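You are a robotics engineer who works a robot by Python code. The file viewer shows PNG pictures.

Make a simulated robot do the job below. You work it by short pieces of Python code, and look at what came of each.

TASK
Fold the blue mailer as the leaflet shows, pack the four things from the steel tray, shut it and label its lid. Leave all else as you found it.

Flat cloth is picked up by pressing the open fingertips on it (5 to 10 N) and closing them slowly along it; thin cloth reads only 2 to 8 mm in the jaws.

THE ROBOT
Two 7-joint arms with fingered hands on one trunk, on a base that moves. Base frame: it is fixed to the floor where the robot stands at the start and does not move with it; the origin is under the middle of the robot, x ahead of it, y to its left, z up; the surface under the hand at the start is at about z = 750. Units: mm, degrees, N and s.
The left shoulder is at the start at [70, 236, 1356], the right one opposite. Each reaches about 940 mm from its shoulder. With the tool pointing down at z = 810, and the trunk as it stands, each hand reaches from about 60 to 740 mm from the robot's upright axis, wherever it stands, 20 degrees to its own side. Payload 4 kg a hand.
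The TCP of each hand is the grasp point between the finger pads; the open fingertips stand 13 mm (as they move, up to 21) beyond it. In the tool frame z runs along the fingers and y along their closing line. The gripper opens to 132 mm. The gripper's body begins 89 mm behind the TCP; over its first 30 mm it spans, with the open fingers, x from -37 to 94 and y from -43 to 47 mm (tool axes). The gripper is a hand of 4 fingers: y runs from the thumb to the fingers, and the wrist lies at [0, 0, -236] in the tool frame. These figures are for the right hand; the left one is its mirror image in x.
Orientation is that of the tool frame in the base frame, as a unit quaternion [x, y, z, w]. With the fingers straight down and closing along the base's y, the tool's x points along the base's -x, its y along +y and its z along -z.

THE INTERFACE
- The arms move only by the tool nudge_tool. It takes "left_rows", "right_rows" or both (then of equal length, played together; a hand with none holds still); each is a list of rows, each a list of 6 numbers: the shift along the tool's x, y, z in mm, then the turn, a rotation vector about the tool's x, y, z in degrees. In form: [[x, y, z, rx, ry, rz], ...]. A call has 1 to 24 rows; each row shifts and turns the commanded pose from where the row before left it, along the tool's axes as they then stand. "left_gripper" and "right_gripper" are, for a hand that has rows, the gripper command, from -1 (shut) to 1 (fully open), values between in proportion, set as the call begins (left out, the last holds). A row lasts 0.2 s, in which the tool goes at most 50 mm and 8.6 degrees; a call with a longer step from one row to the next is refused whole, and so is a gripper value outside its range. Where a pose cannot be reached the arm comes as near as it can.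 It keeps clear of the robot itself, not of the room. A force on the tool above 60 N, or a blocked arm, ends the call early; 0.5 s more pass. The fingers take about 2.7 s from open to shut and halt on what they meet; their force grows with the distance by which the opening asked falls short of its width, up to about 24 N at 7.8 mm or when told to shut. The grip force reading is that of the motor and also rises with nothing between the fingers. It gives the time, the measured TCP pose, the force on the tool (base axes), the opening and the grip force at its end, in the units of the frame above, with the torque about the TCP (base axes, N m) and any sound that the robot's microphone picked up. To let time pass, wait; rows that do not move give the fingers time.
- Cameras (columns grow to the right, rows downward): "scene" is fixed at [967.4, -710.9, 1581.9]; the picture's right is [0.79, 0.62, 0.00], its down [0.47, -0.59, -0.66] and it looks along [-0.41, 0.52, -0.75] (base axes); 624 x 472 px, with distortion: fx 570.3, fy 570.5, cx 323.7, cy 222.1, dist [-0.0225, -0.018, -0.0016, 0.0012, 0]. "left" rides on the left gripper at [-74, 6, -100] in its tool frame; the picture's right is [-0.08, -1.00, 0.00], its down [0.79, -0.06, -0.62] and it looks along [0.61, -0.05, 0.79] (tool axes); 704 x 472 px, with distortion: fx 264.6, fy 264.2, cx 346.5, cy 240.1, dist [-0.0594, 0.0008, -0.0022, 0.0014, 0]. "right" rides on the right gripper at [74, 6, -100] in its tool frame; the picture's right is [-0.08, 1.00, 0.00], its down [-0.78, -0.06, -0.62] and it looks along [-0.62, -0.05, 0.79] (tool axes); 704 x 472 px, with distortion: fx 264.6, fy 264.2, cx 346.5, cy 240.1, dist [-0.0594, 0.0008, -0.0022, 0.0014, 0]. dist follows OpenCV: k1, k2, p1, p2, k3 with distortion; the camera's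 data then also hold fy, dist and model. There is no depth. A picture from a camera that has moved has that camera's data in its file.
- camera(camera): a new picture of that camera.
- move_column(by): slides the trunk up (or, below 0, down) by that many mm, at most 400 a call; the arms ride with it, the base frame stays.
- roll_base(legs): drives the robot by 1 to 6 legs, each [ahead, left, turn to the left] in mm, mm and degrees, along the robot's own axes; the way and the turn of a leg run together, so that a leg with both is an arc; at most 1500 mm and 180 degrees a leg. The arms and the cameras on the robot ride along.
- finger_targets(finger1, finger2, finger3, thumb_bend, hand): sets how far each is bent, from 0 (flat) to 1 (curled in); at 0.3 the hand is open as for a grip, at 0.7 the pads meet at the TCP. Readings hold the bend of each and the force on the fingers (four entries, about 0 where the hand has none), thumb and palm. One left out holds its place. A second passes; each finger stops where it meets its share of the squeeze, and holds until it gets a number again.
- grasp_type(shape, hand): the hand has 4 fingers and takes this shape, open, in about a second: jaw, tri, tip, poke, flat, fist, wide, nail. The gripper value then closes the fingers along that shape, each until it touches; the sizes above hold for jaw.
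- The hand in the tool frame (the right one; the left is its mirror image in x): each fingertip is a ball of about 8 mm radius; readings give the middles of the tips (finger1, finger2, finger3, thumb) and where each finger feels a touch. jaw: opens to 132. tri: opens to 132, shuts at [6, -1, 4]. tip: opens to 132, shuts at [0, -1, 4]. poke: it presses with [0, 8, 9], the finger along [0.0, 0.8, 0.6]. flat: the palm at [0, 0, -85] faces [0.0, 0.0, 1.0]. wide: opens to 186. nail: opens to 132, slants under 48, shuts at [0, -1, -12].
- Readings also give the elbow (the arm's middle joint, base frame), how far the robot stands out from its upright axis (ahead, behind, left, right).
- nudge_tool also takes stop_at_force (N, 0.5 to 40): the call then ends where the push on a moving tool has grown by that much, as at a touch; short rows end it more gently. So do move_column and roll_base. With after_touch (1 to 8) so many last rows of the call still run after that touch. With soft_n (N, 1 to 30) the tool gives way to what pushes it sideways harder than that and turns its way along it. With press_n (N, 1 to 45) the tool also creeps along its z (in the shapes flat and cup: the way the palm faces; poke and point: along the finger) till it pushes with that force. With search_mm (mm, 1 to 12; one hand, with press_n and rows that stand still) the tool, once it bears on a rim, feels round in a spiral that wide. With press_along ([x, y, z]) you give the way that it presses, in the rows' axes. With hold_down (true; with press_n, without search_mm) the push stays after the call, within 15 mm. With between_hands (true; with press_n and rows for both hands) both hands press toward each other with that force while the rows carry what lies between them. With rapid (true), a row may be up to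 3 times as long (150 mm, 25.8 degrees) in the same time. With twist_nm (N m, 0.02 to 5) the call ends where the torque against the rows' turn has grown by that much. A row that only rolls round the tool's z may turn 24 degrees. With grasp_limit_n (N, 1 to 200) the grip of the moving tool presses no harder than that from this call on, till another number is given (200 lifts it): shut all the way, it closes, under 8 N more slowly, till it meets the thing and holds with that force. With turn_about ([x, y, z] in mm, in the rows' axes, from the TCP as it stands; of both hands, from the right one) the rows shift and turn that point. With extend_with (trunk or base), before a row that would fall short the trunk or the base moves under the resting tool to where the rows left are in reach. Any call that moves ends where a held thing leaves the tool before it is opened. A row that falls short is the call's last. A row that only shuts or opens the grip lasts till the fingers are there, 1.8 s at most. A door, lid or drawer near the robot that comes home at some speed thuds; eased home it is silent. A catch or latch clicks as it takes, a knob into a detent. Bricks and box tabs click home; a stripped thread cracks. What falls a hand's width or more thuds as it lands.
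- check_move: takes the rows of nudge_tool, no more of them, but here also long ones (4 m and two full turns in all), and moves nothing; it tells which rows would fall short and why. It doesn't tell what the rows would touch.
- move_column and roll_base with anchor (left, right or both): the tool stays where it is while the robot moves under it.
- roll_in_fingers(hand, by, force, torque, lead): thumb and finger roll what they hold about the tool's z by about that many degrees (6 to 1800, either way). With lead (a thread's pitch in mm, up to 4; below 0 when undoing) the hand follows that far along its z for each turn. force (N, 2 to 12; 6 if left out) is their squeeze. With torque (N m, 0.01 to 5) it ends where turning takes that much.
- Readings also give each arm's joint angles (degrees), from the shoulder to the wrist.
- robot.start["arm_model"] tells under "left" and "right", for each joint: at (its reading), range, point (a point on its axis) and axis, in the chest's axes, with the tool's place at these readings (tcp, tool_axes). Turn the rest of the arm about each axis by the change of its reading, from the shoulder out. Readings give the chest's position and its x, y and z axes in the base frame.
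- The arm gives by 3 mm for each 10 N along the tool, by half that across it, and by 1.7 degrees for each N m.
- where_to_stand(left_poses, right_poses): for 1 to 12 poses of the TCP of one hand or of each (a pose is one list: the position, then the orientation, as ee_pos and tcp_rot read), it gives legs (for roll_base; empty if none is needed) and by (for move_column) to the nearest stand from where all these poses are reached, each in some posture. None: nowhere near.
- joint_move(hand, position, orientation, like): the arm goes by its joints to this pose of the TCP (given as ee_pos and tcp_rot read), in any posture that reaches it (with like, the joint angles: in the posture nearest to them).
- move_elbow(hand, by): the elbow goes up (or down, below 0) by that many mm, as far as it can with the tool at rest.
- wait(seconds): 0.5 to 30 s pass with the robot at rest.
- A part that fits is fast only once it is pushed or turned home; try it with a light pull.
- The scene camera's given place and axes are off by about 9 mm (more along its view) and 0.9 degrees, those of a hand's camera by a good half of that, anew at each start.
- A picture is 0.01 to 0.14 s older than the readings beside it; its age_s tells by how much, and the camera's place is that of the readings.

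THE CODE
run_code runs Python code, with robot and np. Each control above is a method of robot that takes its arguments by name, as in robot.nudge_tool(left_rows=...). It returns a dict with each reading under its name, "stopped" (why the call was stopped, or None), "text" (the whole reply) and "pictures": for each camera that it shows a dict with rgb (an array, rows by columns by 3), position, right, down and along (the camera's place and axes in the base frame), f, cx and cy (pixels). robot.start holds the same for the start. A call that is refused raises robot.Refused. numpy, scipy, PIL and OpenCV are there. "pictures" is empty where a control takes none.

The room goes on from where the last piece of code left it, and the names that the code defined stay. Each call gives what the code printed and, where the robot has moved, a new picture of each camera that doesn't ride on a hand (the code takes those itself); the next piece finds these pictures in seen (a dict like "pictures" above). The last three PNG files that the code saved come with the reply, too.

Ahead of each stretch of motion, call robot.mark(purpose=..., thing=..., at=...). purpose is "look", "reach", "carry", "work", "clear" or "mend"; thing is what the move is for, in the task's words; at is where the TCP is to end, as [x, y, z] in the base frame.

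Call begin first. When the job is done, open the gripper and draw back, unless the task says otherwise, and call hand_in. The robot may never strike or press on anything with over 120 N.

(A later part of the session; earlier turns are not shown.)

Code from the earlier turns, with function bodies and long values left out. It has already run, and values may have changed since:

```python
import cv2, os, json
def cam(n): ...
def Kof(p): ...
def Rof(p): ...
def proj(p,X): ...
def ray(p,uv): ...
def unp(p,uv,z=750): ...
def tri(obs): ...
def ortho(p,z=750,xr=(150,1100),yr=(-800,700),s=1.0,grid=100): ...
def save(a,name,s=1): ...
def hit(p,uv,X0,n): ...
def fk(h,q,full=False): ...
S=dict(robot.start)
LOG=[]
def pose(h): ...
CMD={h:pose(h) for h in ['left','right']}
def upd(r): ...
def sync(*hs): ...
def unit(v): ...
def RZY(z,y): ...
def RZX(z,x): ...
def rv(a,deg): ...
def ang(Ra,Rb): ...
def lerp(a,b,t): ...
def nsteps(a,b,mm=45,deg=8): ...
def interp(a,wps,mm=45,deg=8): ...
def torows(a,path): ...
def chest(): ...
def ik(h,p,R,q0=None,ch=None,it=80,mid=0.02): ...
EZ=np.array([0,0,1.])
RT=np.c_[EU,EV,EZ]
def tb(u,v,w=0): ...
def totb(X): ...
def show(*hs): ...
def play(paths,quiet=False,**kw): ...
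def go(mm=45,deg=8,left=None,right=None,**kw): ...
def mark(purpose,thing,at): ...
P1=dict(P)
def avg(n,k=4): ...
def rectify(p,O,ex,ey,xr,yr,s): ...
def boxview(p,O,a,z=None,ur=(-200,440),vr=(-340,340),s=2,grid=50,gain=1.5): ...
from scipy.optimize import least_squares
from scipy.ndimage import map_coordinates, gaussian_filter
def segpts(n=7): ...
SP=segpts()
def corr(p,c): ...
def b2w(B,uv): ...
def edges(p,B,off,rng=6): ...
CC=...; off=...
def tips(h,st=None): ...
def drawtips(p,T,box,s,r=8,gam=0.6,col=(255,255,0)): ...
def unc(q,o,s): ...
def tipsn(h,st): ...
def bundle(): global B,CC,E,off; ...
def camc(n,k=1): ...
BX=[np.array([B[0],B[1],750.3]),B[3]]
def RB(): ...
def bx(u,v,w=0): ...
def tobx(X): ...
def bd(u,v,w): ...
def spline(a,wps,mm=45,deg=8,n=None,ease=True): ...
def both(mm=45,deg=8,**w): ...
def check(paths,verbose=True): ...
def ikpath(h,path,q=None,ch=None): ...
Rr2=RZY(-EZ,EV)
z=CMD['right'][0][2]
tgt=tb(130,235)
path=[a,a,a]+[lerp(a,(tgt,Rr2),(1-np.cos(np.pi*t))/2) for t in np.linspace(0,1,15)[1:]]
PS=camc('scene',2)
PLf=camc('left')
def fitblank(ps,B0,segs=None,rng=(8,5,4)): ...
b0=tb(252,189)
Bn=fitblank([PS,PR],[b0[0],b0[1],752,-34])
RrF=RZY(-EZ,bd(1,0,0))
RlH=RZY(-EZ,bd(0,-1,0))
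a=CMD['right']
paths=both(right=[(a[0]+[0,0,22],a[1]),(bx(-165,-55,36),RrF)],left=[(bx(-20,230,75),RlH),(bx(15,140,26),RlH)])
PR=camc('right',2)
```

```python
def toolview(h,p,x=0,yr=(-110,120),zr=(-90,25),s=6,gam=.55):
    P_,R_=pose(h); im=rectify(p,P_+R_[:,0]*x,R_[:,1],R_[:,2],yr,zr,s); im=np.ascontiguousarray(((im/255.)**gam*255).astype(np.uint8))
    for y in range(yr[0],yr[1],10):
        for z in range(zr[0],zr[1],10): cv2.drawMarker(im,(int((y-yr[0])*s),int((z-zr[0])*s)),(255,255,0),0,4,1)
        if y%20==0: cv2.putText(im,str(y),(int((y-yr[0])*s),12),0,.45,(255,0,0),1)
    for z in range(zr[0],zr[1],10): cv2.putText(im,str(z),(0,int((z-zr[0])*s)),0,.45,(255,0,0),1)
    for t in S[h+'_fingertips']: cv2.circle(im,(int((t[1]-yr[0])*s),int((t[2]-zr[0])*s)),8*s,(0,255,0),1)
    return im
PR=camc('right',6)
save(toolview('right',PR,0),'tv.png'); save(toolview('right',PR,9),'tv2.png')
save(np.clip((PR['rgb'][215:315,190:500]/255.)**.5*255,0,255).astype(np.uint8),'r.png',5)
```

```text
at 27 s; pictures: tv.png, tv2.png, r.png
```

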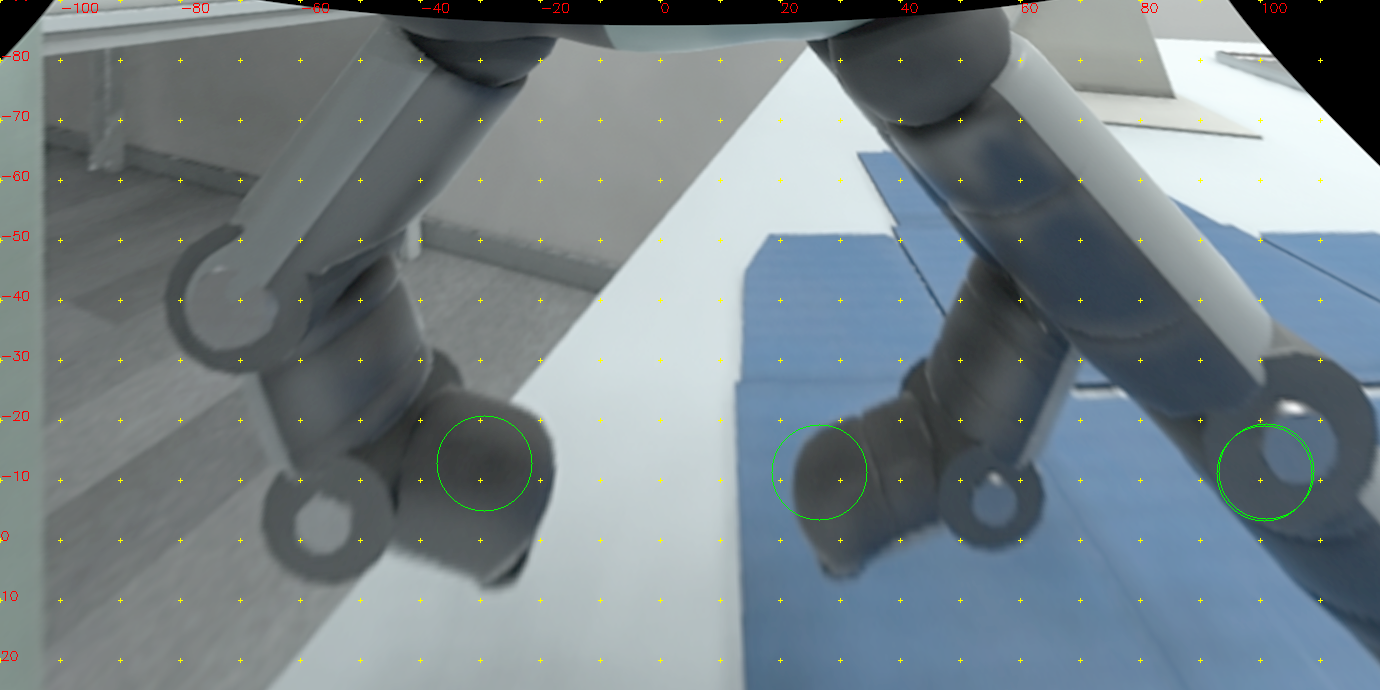

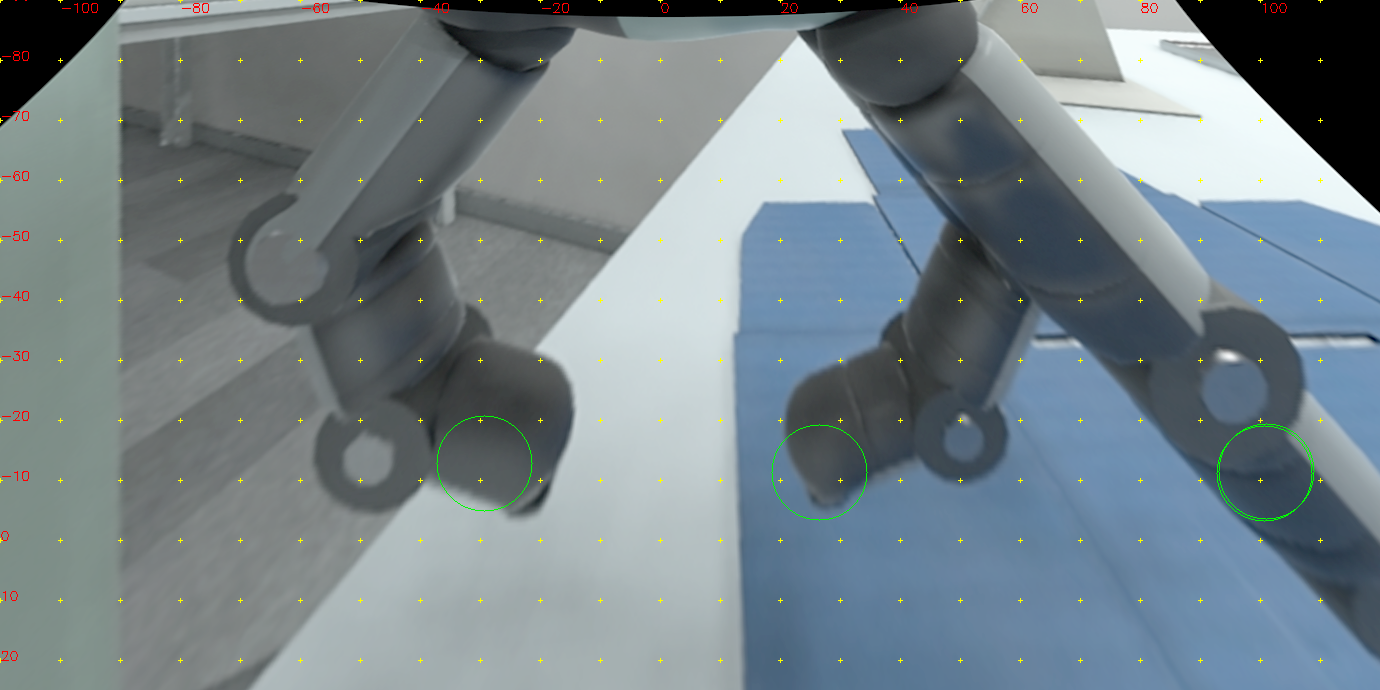

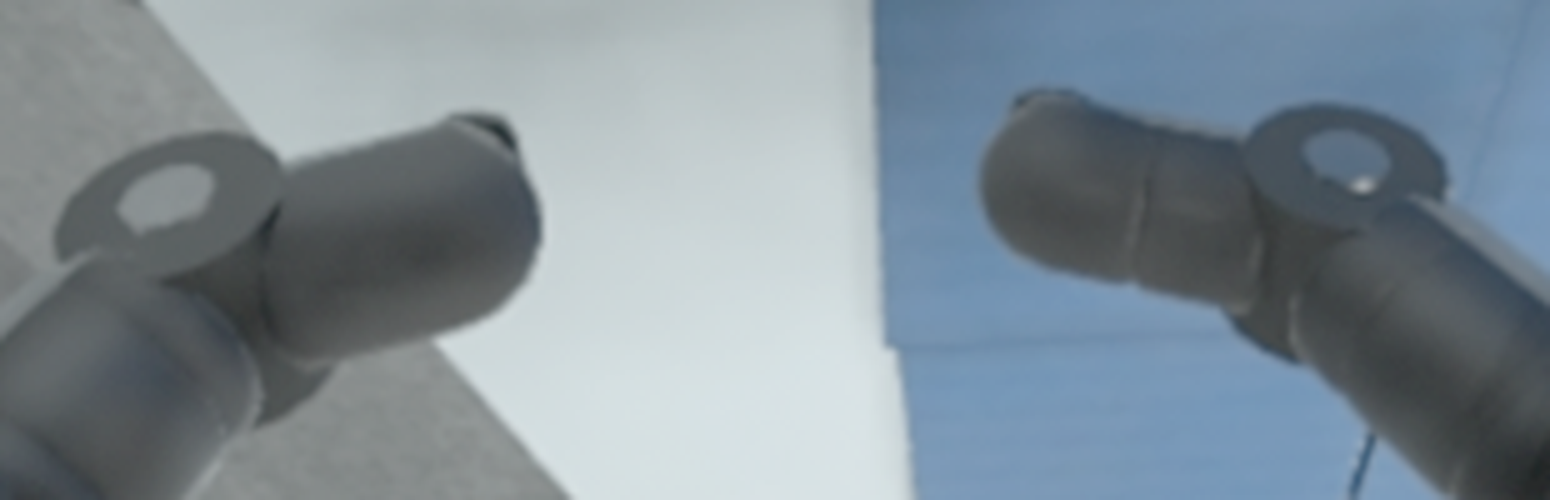

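```python
print(tobx(unp(PR,[[358,50],[362,150],[364.5,225],[366,275]],752)))
mark('work','blue mailer',bx(15,140,14))
r=go(left=[(bx(15,140,11),RlH)],mm=4,stop_at_force=3,quiet=True); show('left')
r=play({'left':[CMD['left']]*4},press_n=10,hold_down=True); sync('left'); show('left'); print(S.get('left_touch'))
NAIL=np.array([0,-23,-3.])
def at(X,R,pt): return (np.array(X)-R@np.array(pt,float),R)
Rn=RZY(bd(np.sin(np.radians(5)),0,-np.cos(np.radians(5))),bd(1,0,0))
mark('reach','front wall of the mailer',bx(-143,-55,0))
r=go(right=[at(bx(-165,-55,12),Rn,NAIL)],quiet=True); show('right')
r=go(right=[at(bx(-165,-55,-4),Rn,NAIL)],mm=3,stop_at_force=1.8,quiet=True); show('right')
def pt(h,v): p,R=pose(h); return p+R@np.array(v,float)
print(tobx(pt('right',NAIL)),S.get('right_touch'),S['right_fingertips'])
def shot(n,name=None,box=None,s=2,gam=.6,k=2):
    p=camc(n,k); a=p['rgb']
    if box: a=a[box[1]:box[3],box[0]:box[2]]
    save(np.clip((a/255.)**gam*255,0,255).astype(np.uint8),name or n+'.png',s); return p
PR=shot('right')
```

```text
[[-153.5   17.7    1.5]
 [-153.4  -23.8    1.5]
 [-153.4  -69.1    1.5]
 [-153.5 -111.8    1.5]]
left tb [313.7 316.2  15.1] dcmd [0. 0. 0.] 0.0 F [-0.3  1.4  1. ] w 131.9 ff [0.3, 0.2, 0.1, 0.0, 0.4, 0.0] q [ 32.  -6. -15.  52. -24. -82. -71.]
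stopped stopped in row 4 (left hand): the force on the tool changed by as much as was asked; the commanded pose now lies on the row's line, as far along as the tool got t 28.7
>> ["left joints allow a turn about the tool's z of: [220.0, -100.0]", 'stops so far: 1']
left tb [311.8 315.3  13.7] dcmd [0. 0. 0.] 0.0 F [-1.5  3.4 11.9] w 131.9 ff [3.7, 2.2, 1.5, 0.0, 4.7, 0.0] q [ 32.  -6. -15.  50. -24. -82. -71.]
stopped None t 30.0
[[-23.1, 74.8, 10.7], [-0.2, 74.7, 12.2], [23.4, 73.4, 11.4], [-0.9, -75.8, 10.2]]
right tb [ 96.4 178.4   8.2] dcmd [-6.  -1.  -3.3] 0.5 F [ 0.1 -0.1  0.1] w 38.7 ff [0.0, 0.0, 0.0, 0.0, 0.0, 0.1] q [ -0.   7. -45.  98.  38. -91.  27.]
stopped None t 30.9
right tb [ 97.2 176.3  -0.9] dcmd [0. 0. 0.] 0.0 F [0.2 0.3 0.5] w 38.3 ff [0.0, 0.0, 0.0, 0.0, 0.5, 0.1] q [ -1.   6. -43.  96.  37. -89.  26.]
stopped stopped in row 5 (right hand): the force on the tool changed by as much as was asked; the commanded pose now lies on the row's line, as far along as the tool got t 32.5
[-168.9  -59.7   -0.3] [None, None, None, [0.1, -29.8, -2.7]] [[23.4, 100.7, -11.1], [0.3, 26.6, -11.3], [-23.4, 101.0, -11.4], [0.2, -29.0, -12.5]]
at 32 s; pictures: scene, right.png
```

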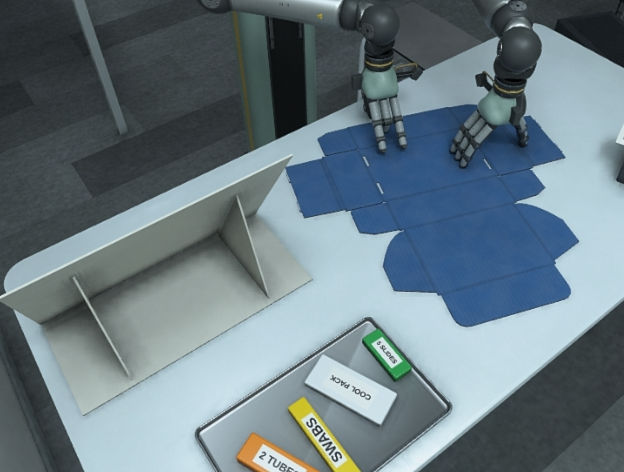

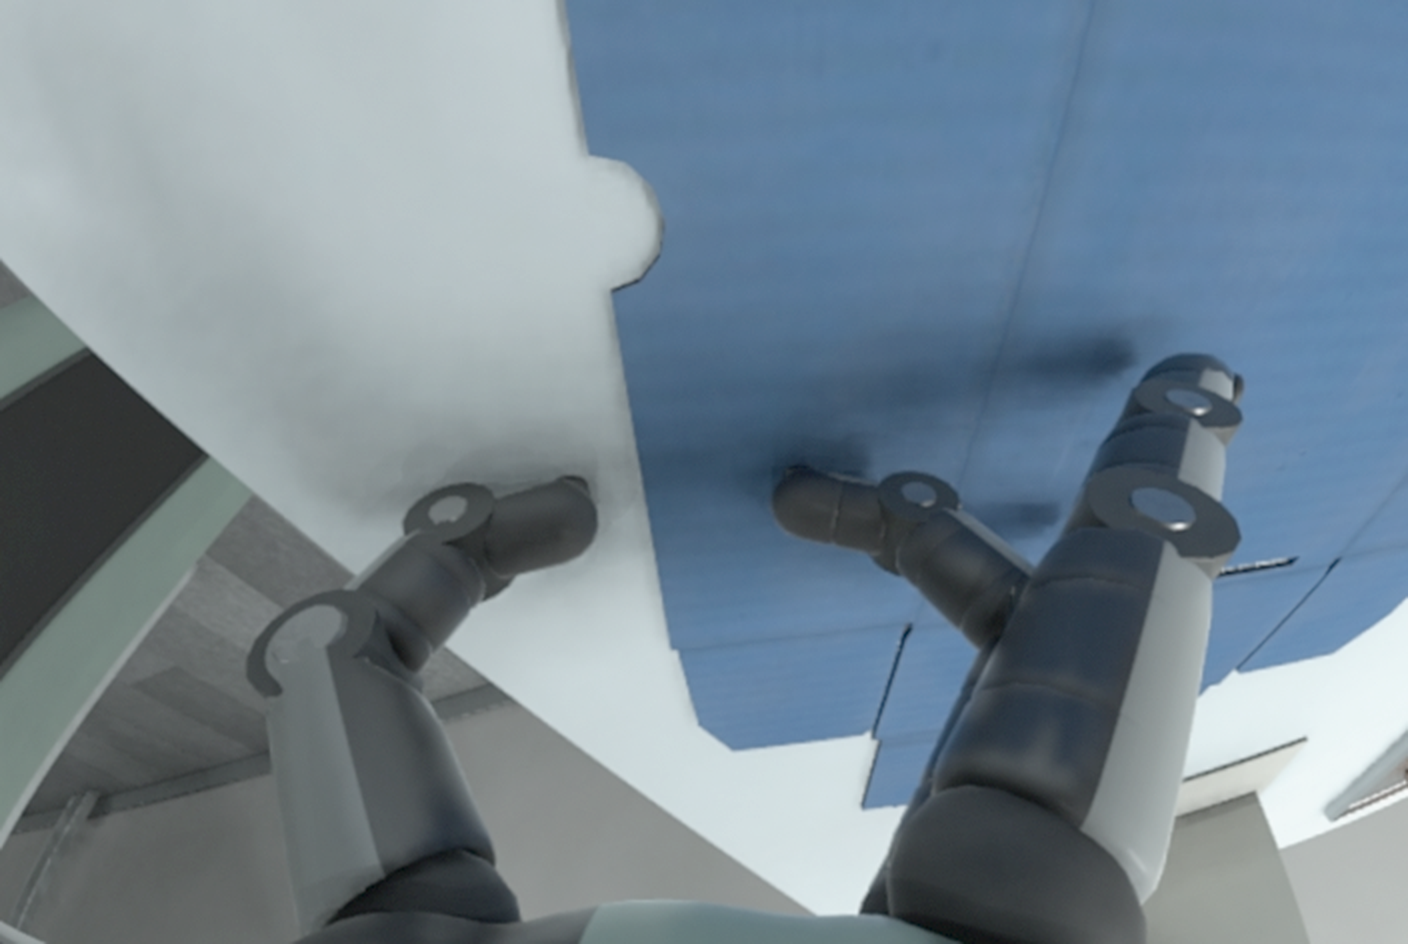

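```python
print(tobx(unp(PR,[[308,160],[321,225],[329,280]],752)))
Rn=RZY(bd(np.sin(np.radians(2.5)),0,-np.cos(np.radians(2.5))),bd(1,0,0))
n0=tobx(pt('right',NAIL))
mark('work','front wall of the mailer',bx(-130,-60,0))
path=[at(bx(u,n0[1],n0[2]),Rn,NAIL) for u in np.linspace(n0[0],-154,7)[1:]]
r=play({'right':path+[path[-1]]*2},press_n=2.5,quiet=True); show()
print(tobx(pt('right',NAIL)),S.get('right_touch'),S['right_fingertips'])
PR=shot('right',box=(200,140,480,380),s=4)
```

```text
[[-154.6  -14.3    1.5]
 [-153.5  -43.9    1.5]
 [-153.9  -78.9    1.5]]
left tb [311.9 314.8  14. ] dcmd [ 0.1 -0.5  0.3] 0.2 F [-1.5  0.5 10. ] w 131.2 ff [1.0, 2.5, 1.3, 0.0, 4.4, 0.0] q [ 32.  -6. -15.  51. -24. -82. -71.]
right tb [111.  173.3  -0.6] dcmd [-0.3  1.8  1.2] 0.6 F [-2.3  0.7  3.3] w 37.9 ff [0.0, 3.0, 0.0, 0.0, 1.3, 0.0] q [ -1.   3. -38.  94.  35. -90.  22.]
stopped None t 34.6
[-154.8  -58.     0.8] [None, [-2.3, 22.1, -2.9], None, [1.2, -23.3, -3.7]] [[23.4, 100.7, -11.1], [0.3, 26.6, -11.3], [-23.4, 101.0, -11.4], [-0.4, -30.2, -12.5]]
at 35 s; pictures: scene, right.png
```

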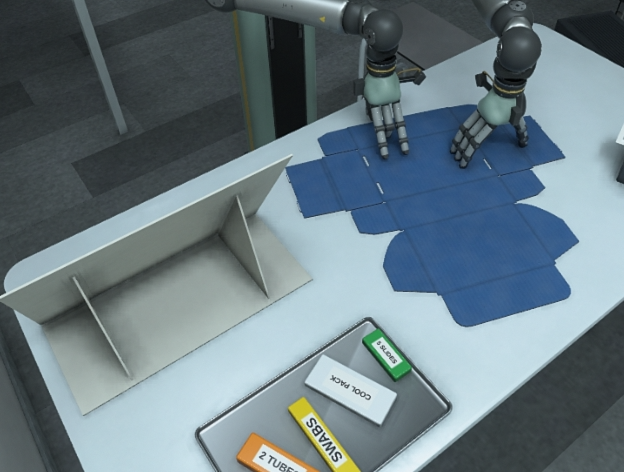

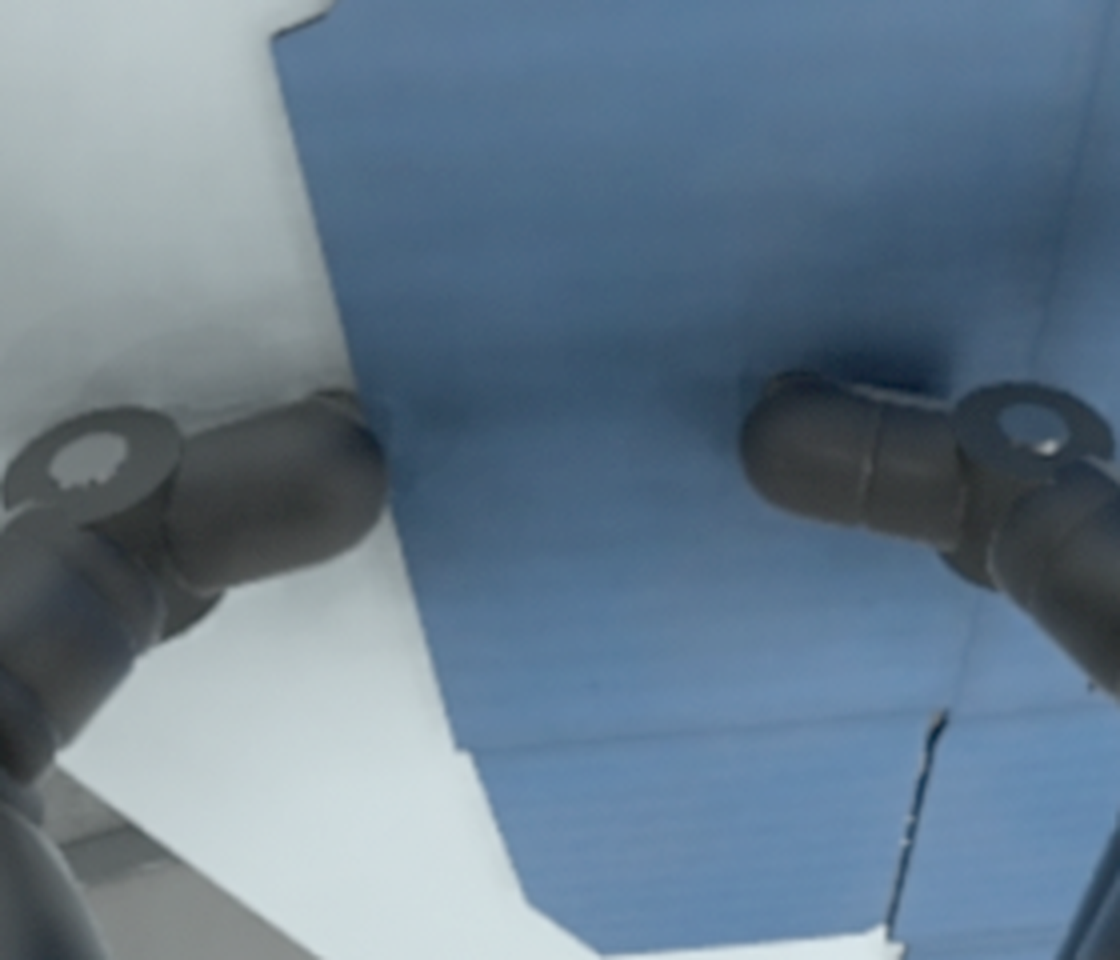

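```python
def Rt(t,d=(1,0,0)):
    d=np.array(d,float); return RZY(bd(*(d*np.sin(np.radians(t))+[0,0,-np.cos(np.radians(t))])),bd(*d))
sync('right'); n0=tobx(pt('right',NAIL)); Rn=Rt(5)
path=[at(bx(n0[0]-0.7,n0[1],n0[2]-.5),Rn,NAIL)]*3+[at(bx(n0[0]+d,n0[1],n0[2]-.5),Rn,NAIL) for d in (0.5,1.5,2.5,3)]
r=play({'right':path+[path[-1]]*2},press_n=3,quiet=True); show()
print(tobx(pt('right',NAIL)),S.get('right_touch'),S['right_fingertips'])
PR=shot('right',box=(200,140,480,380),s=4)
```

```text
left tb [314.4 314.1  13.9] dcmd [ 2.6 -1.1  0.2] 0.4 F [ 1.3 -0.2  9.6] w 131.5 ff [2.7, 1.6, 1.2, 0.0, 3.8, 0.0] q [ 32.  -6. -15.  50. -24. -82. -71.]
right tb [113.2 172.9   0.1] dcmd [-0.7  0.6  0.3] 0.6 F [-5.6  0.6  3.1] w 39.2 ff [0.0, 0.0, 0.0, 0.0, 5.9, 0.1] q [ -0.   5. -41.  94.  36. -89.  24.]
stopped None t 36.7
[-152.7  -57.7    0.8] [None, None, None, [0.7, -25.2, -2.9]] [[23.4, 100.7, -11.1], [0.3, 26.6, -11.3], [-23.4, 101.0, -11.4], [-0.1, -28.9, -11.7]]
at 37 s; pictures: scene, right.png
```

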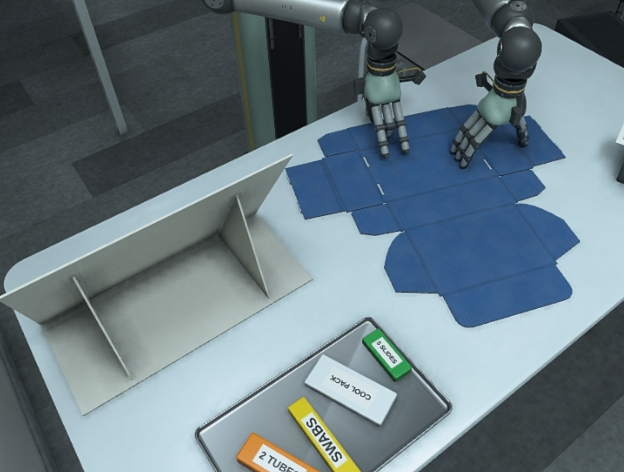

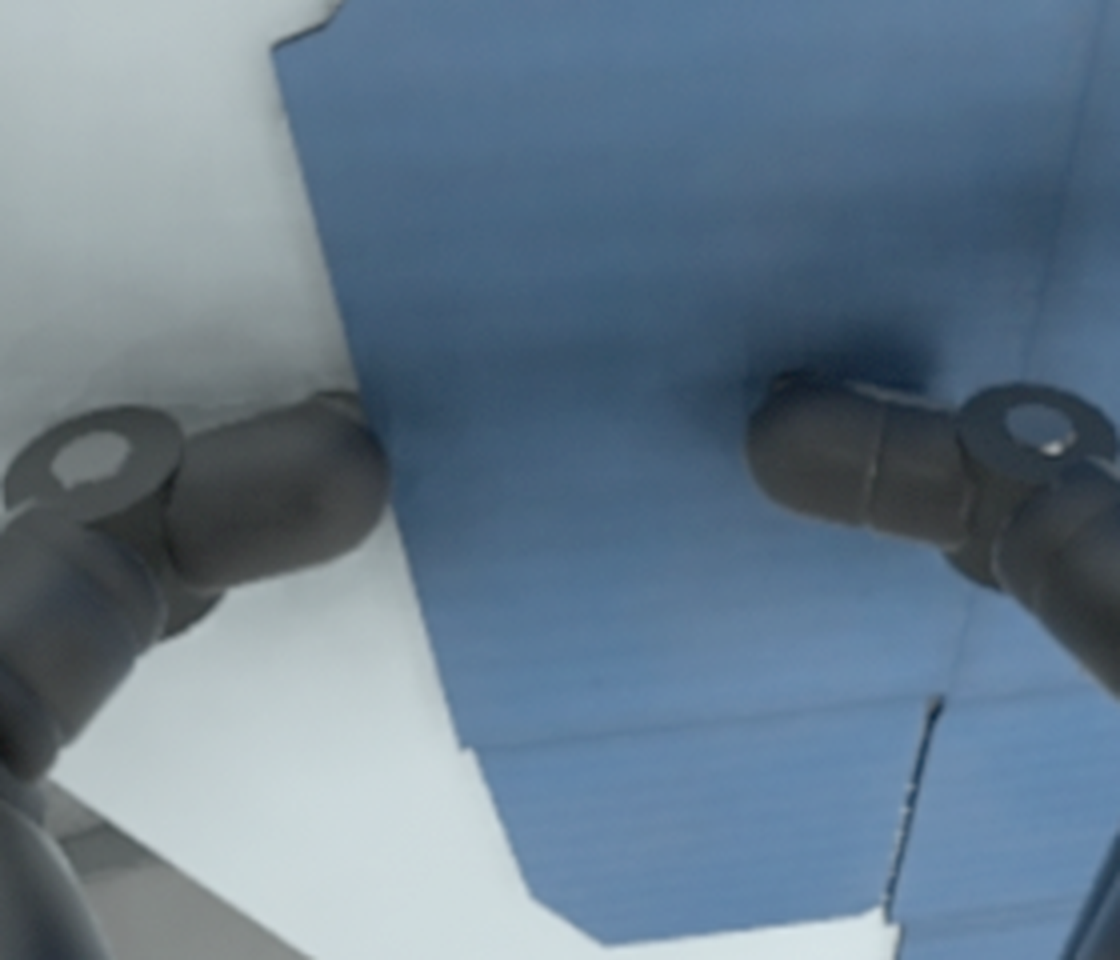

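```python
n0=tobx(pt('right',NAIL)); sync('right'); Rn=CMD['right'][1]; RAD=76.5
def arcp(th,n0=n0): return bx(n0[0]+RAD*(1-np.cos(np.radians(th))),n0[1],n0[2]+RAD*np.sin(np.radians(th)))
path=[at(arcp(t),Rn,NAIL) for t in (1.5,3,5,7.5,10)]
r=play({'right':path+[path[-1]]*2},quiet=True); show()
print(tobx(pt('right',NAIL)),S.get('right_touch'),S['right_fingertips'])
PR=shot('right')
```

```text
left tb [314.4 313.3  14.9] dcmd [ 2.6 -2.   1.2] 0.4 F [ 1.1 -0.1  9.4] w 131.6 ff [1.6, 1.8, 2.6, 0.0, 3.7, 0.0] q [ 32.  -6. -15.  51. -24. -82. -70.]
right tb [117.1 172.8  13.6] dcmd [2.8 0.2 0.2] 0.4 F [-0.3  0.2 -1.1] w 38.2 ff [0.0, 0.0, 0.0, 0.1, 0.1, 0.1] q [  1.   6. -42.  97.  37. -91.  25.]
stopped None t 38.4
[-149.   -56.6   14.1] [None, None, None, [0.7, -25.2, -2.9]] [[23.4, 100.7, -11.1], [0.3, 26.6, -11.3], [-23.4, 101.0, -11.4], [0.1, -29.1, -13.3]]
at 38 s; pictures: scene, right.png
```

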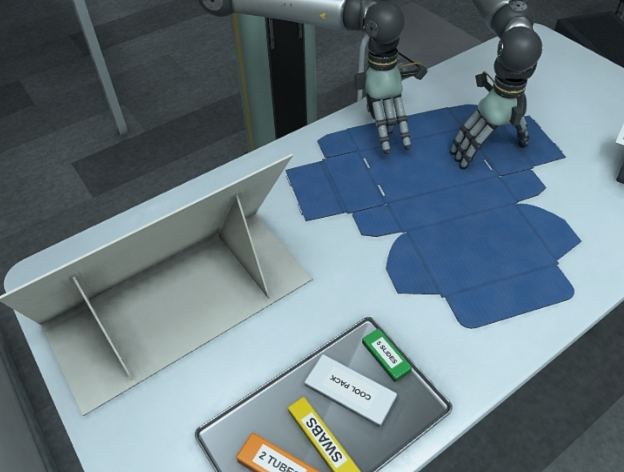

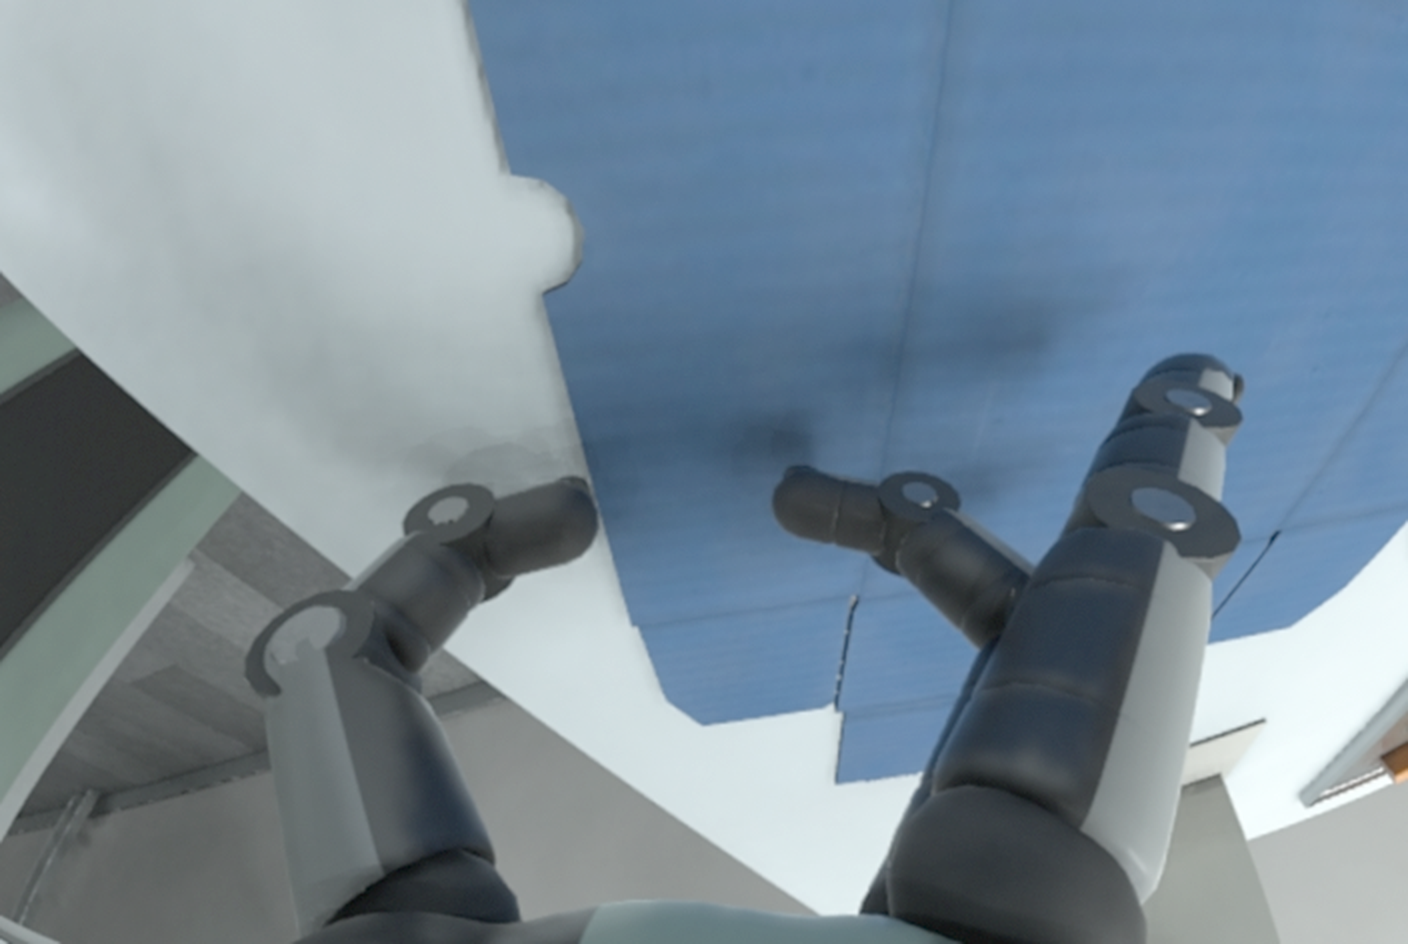

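```python
def upd(r):
    for h in ['left','right']: S.pop(h+'_touch',None)
    S.update({k:v for k,v in r.items() if k!='pictures'}); LOG.append({k:v for k,v in r.items() if k!='pictures'}); return r
def refit(ps=None,guess=None,segs=None):
    ps=ps or [camc('scene',2)]
    g=guess if guess is not None else [BX[0][0],BX[0][1],752.3,BX[1]]
    Bn=fitblank(ps,g,segs); BX[0]=np.array([Bn[0],Bn[1],750.2]); BX[1]=Bn[3]; return Bn
refit()
sync('left'); a=CMD['left']; rel=tobx(a[0]); print(rel)
dyaw=-15.5-BX[1]; tgt=(tb(112,240)+RT@np.array([rel[0],rel[1],0])); tgt[2]=a[0][2]
goal=(tgt,rv(EZ,dyaw)@a[1])
mark('carry','blue mailer',tgt)
path=[lerp(a,goal,t) for t in (0,0.02,0.05,0.09,0.14,0.19,0.23,0.26)]
r=play({'left':path},press_n=6,quiet=True); show('left'); print(S.get('left_touch'))
B1=fitblank([camc('scene',2)],[BX[0][0]-25,BX[0][1]+20,752.3,BX[1]+dyaw*.2],rng=(14,8,5,4))
refit(guess=B1); print(tobx(pose('left')[0]))
```

```text
fit [172] 0.22 [567.  109.4 752.3 -33.2] [257.9 185.    2.3]
[ 14.9 139.4  14.7]
left tb [267.2 330.5  14.4] dcmd [ 1.5  0.  -0.5] 0.4 F [2.5 0.5 7.1] w 131.6 ff [1.8, 2.0, 0.4, 0.1, 3.0, 0.0] q [ 21.  -4. -12.  68. -26. -88. -66.]
stopped None t 40.5
[[-23.1, 74.8, 11.8], [0.0, 74.5, 11.9], [22.4, 74.8, 11.9], [0.1, -76.3, 11.6]]
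fit [168] 0.18 [553.4 118.5 752.3 -30.4] [242.4 190.2   2.3]
fit [168] 0.18 [553.4 118.5 752.3 -30.4] [242.4 190.2   2.3]
[-12.  142.   14.2]
at 41 s; pictures: scene
```

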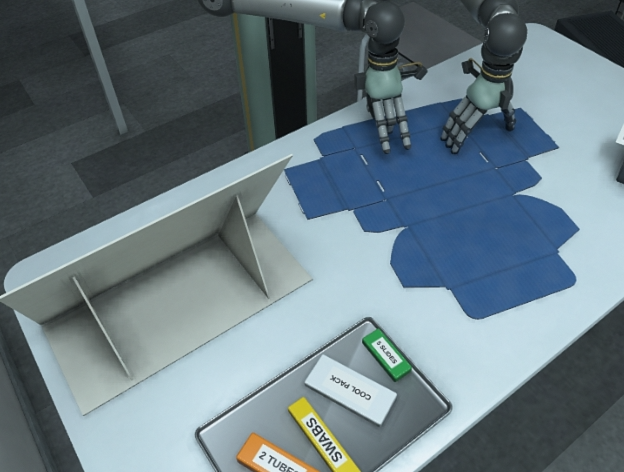

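```python
PS=camc('scene',3)
for p,nm in [(PS,'scene'),(corr(P1['left'],CC['left']),'left')]:
    out=[]
    for v in (-20,40,100,160,220,280,340,400,460):
        us=np.arange(-40,40,.5); X=np.array([tb(u,v,0) for u in us]); uv=proj(p,X)
        g=map_coordinates(p['rgb'][:,:,1].astype(float),[uv[:,1],uv[:,0]],order=1); lv=(g[:10].mean()+g[-10:].mean())/2
        j=np.where((g[:-1]<lv)&(g[1:]>=lv))[0]; out.append(us[j[-1]] if len(j) else np.nan)
    print(nm,np.array(out))
FT1=np.array([-23,74,5.]); TH=np.array([0,-29.5,-12.5])
def Rlean(f,y,side=0):
    # tool z leans forward (+u) by f and to the left (+v) by side, in box axes
    z=np.array([np.tan(np.radians(f)),np.tan(np.radians(side)),-1]); return RZY(bd(*z),bd(*y))
RlC=Rlean(16,(0,-1,0)); RrC=Rlean(0,(0,1,0),7)
sync('left','right')
lC=lambda u,v,w: at(bx(u,v,w),RlC,FT1); rC=lambda u,v,w: at(bx(u,v,w),RrC,TH)
a=CMD['left']; b=CMD['right']
paths=both(left=[(a[0]+[0,0,18],a[1]),lC(95,212,22)],right=[(b[0]+[0,0,20],b[1]),rC(97,-215,24)])
check(paths)
print(totb(paths['left'][-1][0]),totb(paths['right'][-1][0]))
```

```text
scene [ 8.5  6.   7.   5.5 33.   nan  4.  18.   1.5]
left [ 7.   6.5  5.5  4.5 33.5  nan  1.  -0.5 -2. ]
13 rows: every row is in reach
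left fingertips at the last pose, as now bent (base frame): [[740.0, 256.0, 768.0], [759.0, 244.0, 773.0], [778.0, 233.0, 780.0], [835.0, 375.0, 776.0]]
right fingertips at the last pose, as now bent (base frame): [[574.0, 7.0, 788.0], [557.0, -68.0, 779.0], [613.0, -16.0, 788.0], [529.0, -116.0, 774.0]]
[427.6 437.   33.3] [289.  -12.7  15.4]
at 41 s; pictures: scene
```

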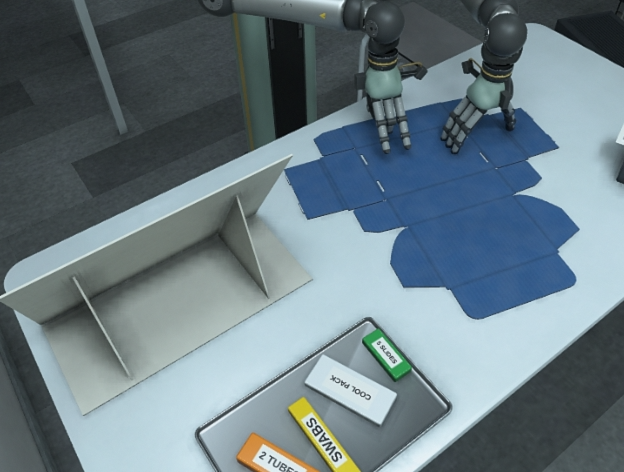

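```python
T0=tb(7.5,0); th=np.radians(-14.45); EU=np.array([np.cos(th),np.sin(th),0]); EV=np.array([-np.sin(th),np.cos(th),0]); RT=np.c_[EU,EV,EZ]
pa=corr(P1['right'],CC['right']); pb=PLf
LAB=[]
for ua,ub in [((1272,652),(588,872)),((1385,620),(700,864)),((1236,730),(632,918)),((1338,712),(742,908))]:
    X,res=tri([(pa,unc(ua,(0,0),2)),(pb,unc(ub,(0,0),2))]); LAB.append(X); print(totb(X),res)
print(totb(unp(pb,unc([(596,786),(737,768)],(0,0),2),750)))
print('blank',totb(BX[0]),'robot',totb([*S['robot x, y, heading'][:2],750]))
print(totb(unp(PS,[[257,215],[312,280]],753)))
```

```text
[481.2 462.8  75.5] [2. 2.]
[460.1 536.   74.7] [1.4 1.4]
[577.4 491.3  82.1] [1.7 1.7]
[570.4 577.6  78.5] [1.8 1.8]
[[537.  455.1   0. ]
 [491.7 568.2   0. ]]
blank [238.3 185.9   0.2] robot [-295.4  234.8    0. ]
[[ 165.9 -181.8    3. ]
 [ 353.2 -185.9    3. ]]
at 41 s; pictures: none, as the robot has not moved
```

```python
mark('reach','blue mailer',lC(92,207,8)[0])
r=play(paths,quiet=True); show()
for h,v in [('left',FT1),('right',TH)]: print(h,tobx(pt(h,v)))
sync()
r=go(left=[lC(93,207,11)],right=[rC(94,-208,13.5)],mm=6,quiet=True)
r=play({h:[CMD[h]]*3 for h in CMD},press_n=2,quiet=True); show()
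for h,v in [('left',FT1),('right',TH)]: print(h,tobx(pt(h,v)),S.get(h+'_touch'))
PR=shot('right',s=1.5); PLf=shot('left',s=1.5)
```

```text
left tb [425.3 432.3  28.6] dcmd [-2.7  3.1 -4.7] 0.4 F [ 0.1  0.3 -0.4] w 132.0 ff [0.0, 0.0, 0.1, 0.0, 0.0, 0.0] q [ 41.   4.  -9.  38. -25. -60. -77.]
right tb [280.8 -15.8  16.4] dcmd [-0.4  2.   1. ] 0.4 F [ 0.6  0.6 -0.5] w 38.2 ff [0.0, 0.1, 0.0, 0.0, 0.0, 0.0] q [ 19.  -2.  14.  71. -20. -88. -67.]
stopped None t 44.4
left [ 91.6 214.2  17.3]
right [  96.1 -213.1   25.2]
left tb [424.5 425.6  20.7] dcmd [-0.2  0.6 -1.6] 0.4 F [ 0.5  1.4 -0.3] w 132.0 ff [0.0, 0.0, 0.0, 0.1, 0.0, 0.1] q [ 41.   4. -10.  37. -24. -59. -77.]
right tb [280.5 -13.2   1.9] dcmd [ 0.3 -2.9 -3. ] 0.5 F [ 0.  -0.4 -0.5] w 38.2 ff [0.0, 0.1, 0.0, 0.0, 0.0, 0.0] q [ 19.  -2.  14.  69. -20. -86. -67.]
stopped None t 46.9
left [ 92.6 207.5   9.4] None
right [  95.2 -210.8   10.3] None
at 47 s; pictures: scene, right.png, left.png
```

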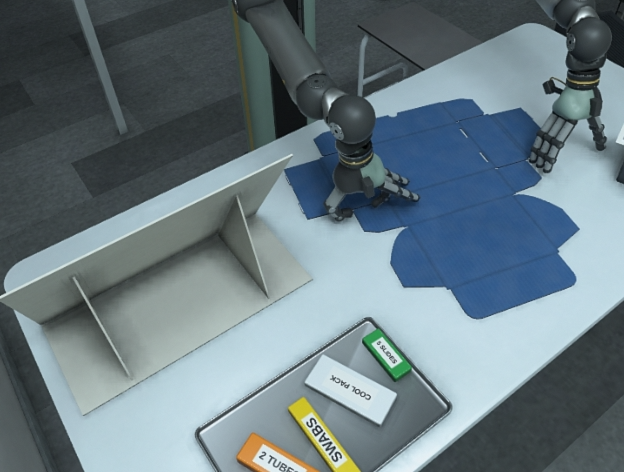

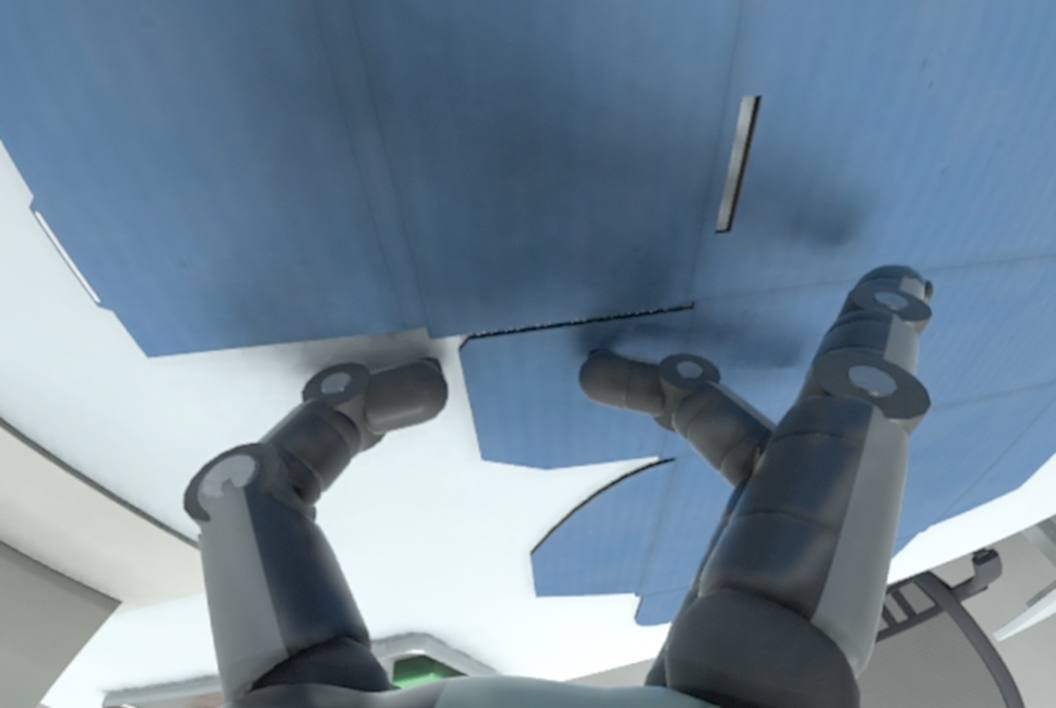

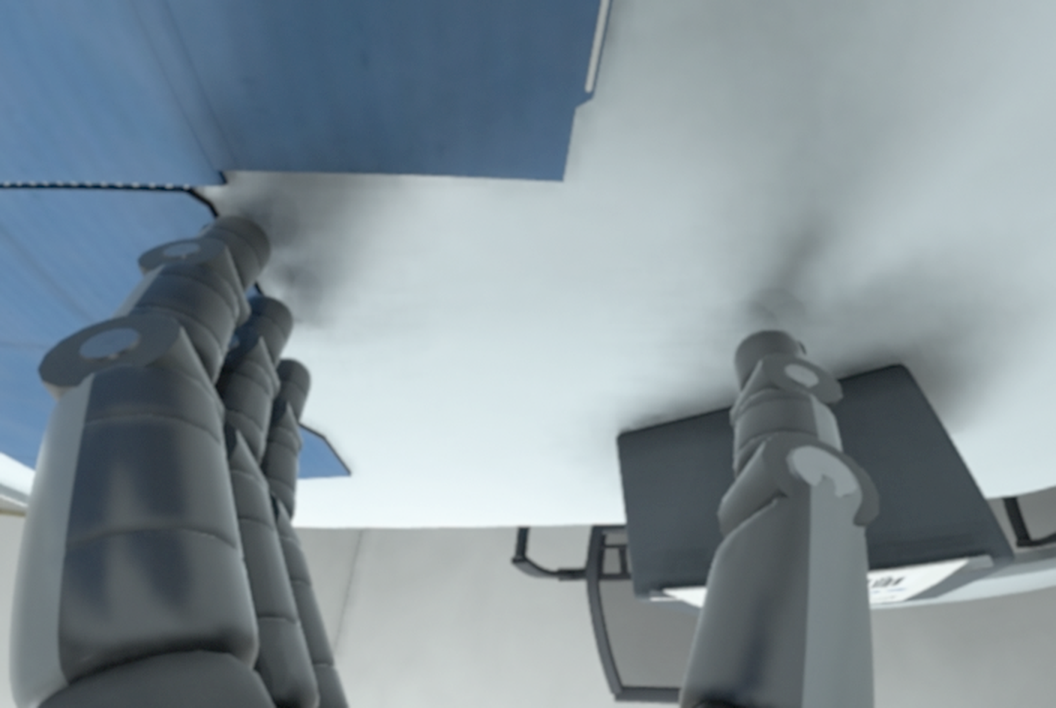

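```python
sync()
B0=(BX[0].copy(),BX[1]); B1=(tb(44,238,0.2),-14.45)
pl=[];pr=[]
def cpose(t,ul,vl,ur,vr,wl=8.3,wr=10.0):
    BX[0]=B0[0]+(B1[0]-B0[0])*t; BX[1]=B0[1]+(B1[1]-B0[1])*t
    return at(bx(ul,vl,wl),Rlean(16,(0,-1,0)),FT1), at(bx(ur,vr,wr),Rlean(0,(0,1,0),7),TH)
seq=[(0,92,207,94,-209),(0,90,206,92,-207.5),(0,88,205,89,-206),(0,86,204,87,-205.5)]+[((1-np.cos(np.pi*s))/2,85.5,204,86.5,-205.5) for s in np.linspace(0,1,21)[1:]]
for s_ in seq:
    a,b=cpose(*s_); pl.append(a); pr.append(b)
t=check({'left':pl,'right':pr})
if 'every row is in reach' in t:
    mark('carry','blue mailer',pr[-1][0])
    r=play({'left':pl,'right':pr},press_n=2,quiet=True); show()
    for h,v in [('left',FT1),('right',TH)]: print(h,tobx(pt(h,v)),S.get(h+'_touch'))
    PS=camc('scene',2); save(boxview(PS,bx(0,0,2.5),BX[1],gain=1.2),'b_s.png')
```

```text
24 rows: every row is in reach
left fingertips at the last pose, as now bent (base frame): [[513.0, 393.0, 757.0], [534.0, 388.0, 764.0], [556.0, 382.0, 770.0], [571.0, 533.0, 765.0]]
right fingertips at the last pose, as now bent (base frame): [[420.0, 129.0, 774.0], [424.0, 52.0, 765.0], [465.0, 118.0, 774.0], [411.0, -2.0, 760.0]]
left tb [152.9 514.9  16.8] dcmd [ 2.7 -1.1 -2.8] 2.2 F [ 3.9  1.4 12.8] w 132.0 ff [17.6, 0.0, 0.0, 0.1, 0.0, 0.0] q [-10.   4.  13. 103. -42. -74. -58.]
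right tb [130.   62.9   0.5] dcmd [-0.5 -0.4 -0.9] 0.4 F [ 1.3 -4.6 -0.9] w 38.2 ff [0.1, 0.0, 0.0, 0.2, 4.9, 0.0] q [ -5.  -8.   7.  97. -29. -91. -69.]
stopped None t 52.2
left [ 89.  202.3   8. ] [[-27.0, 77.1, 11.7], None, None, None]
right [  85.8 -205.9    9.2] [None, None, None, [-0.6, -21.8, -3.7]]
at 52 s; pictures: scene, b_s.png
```

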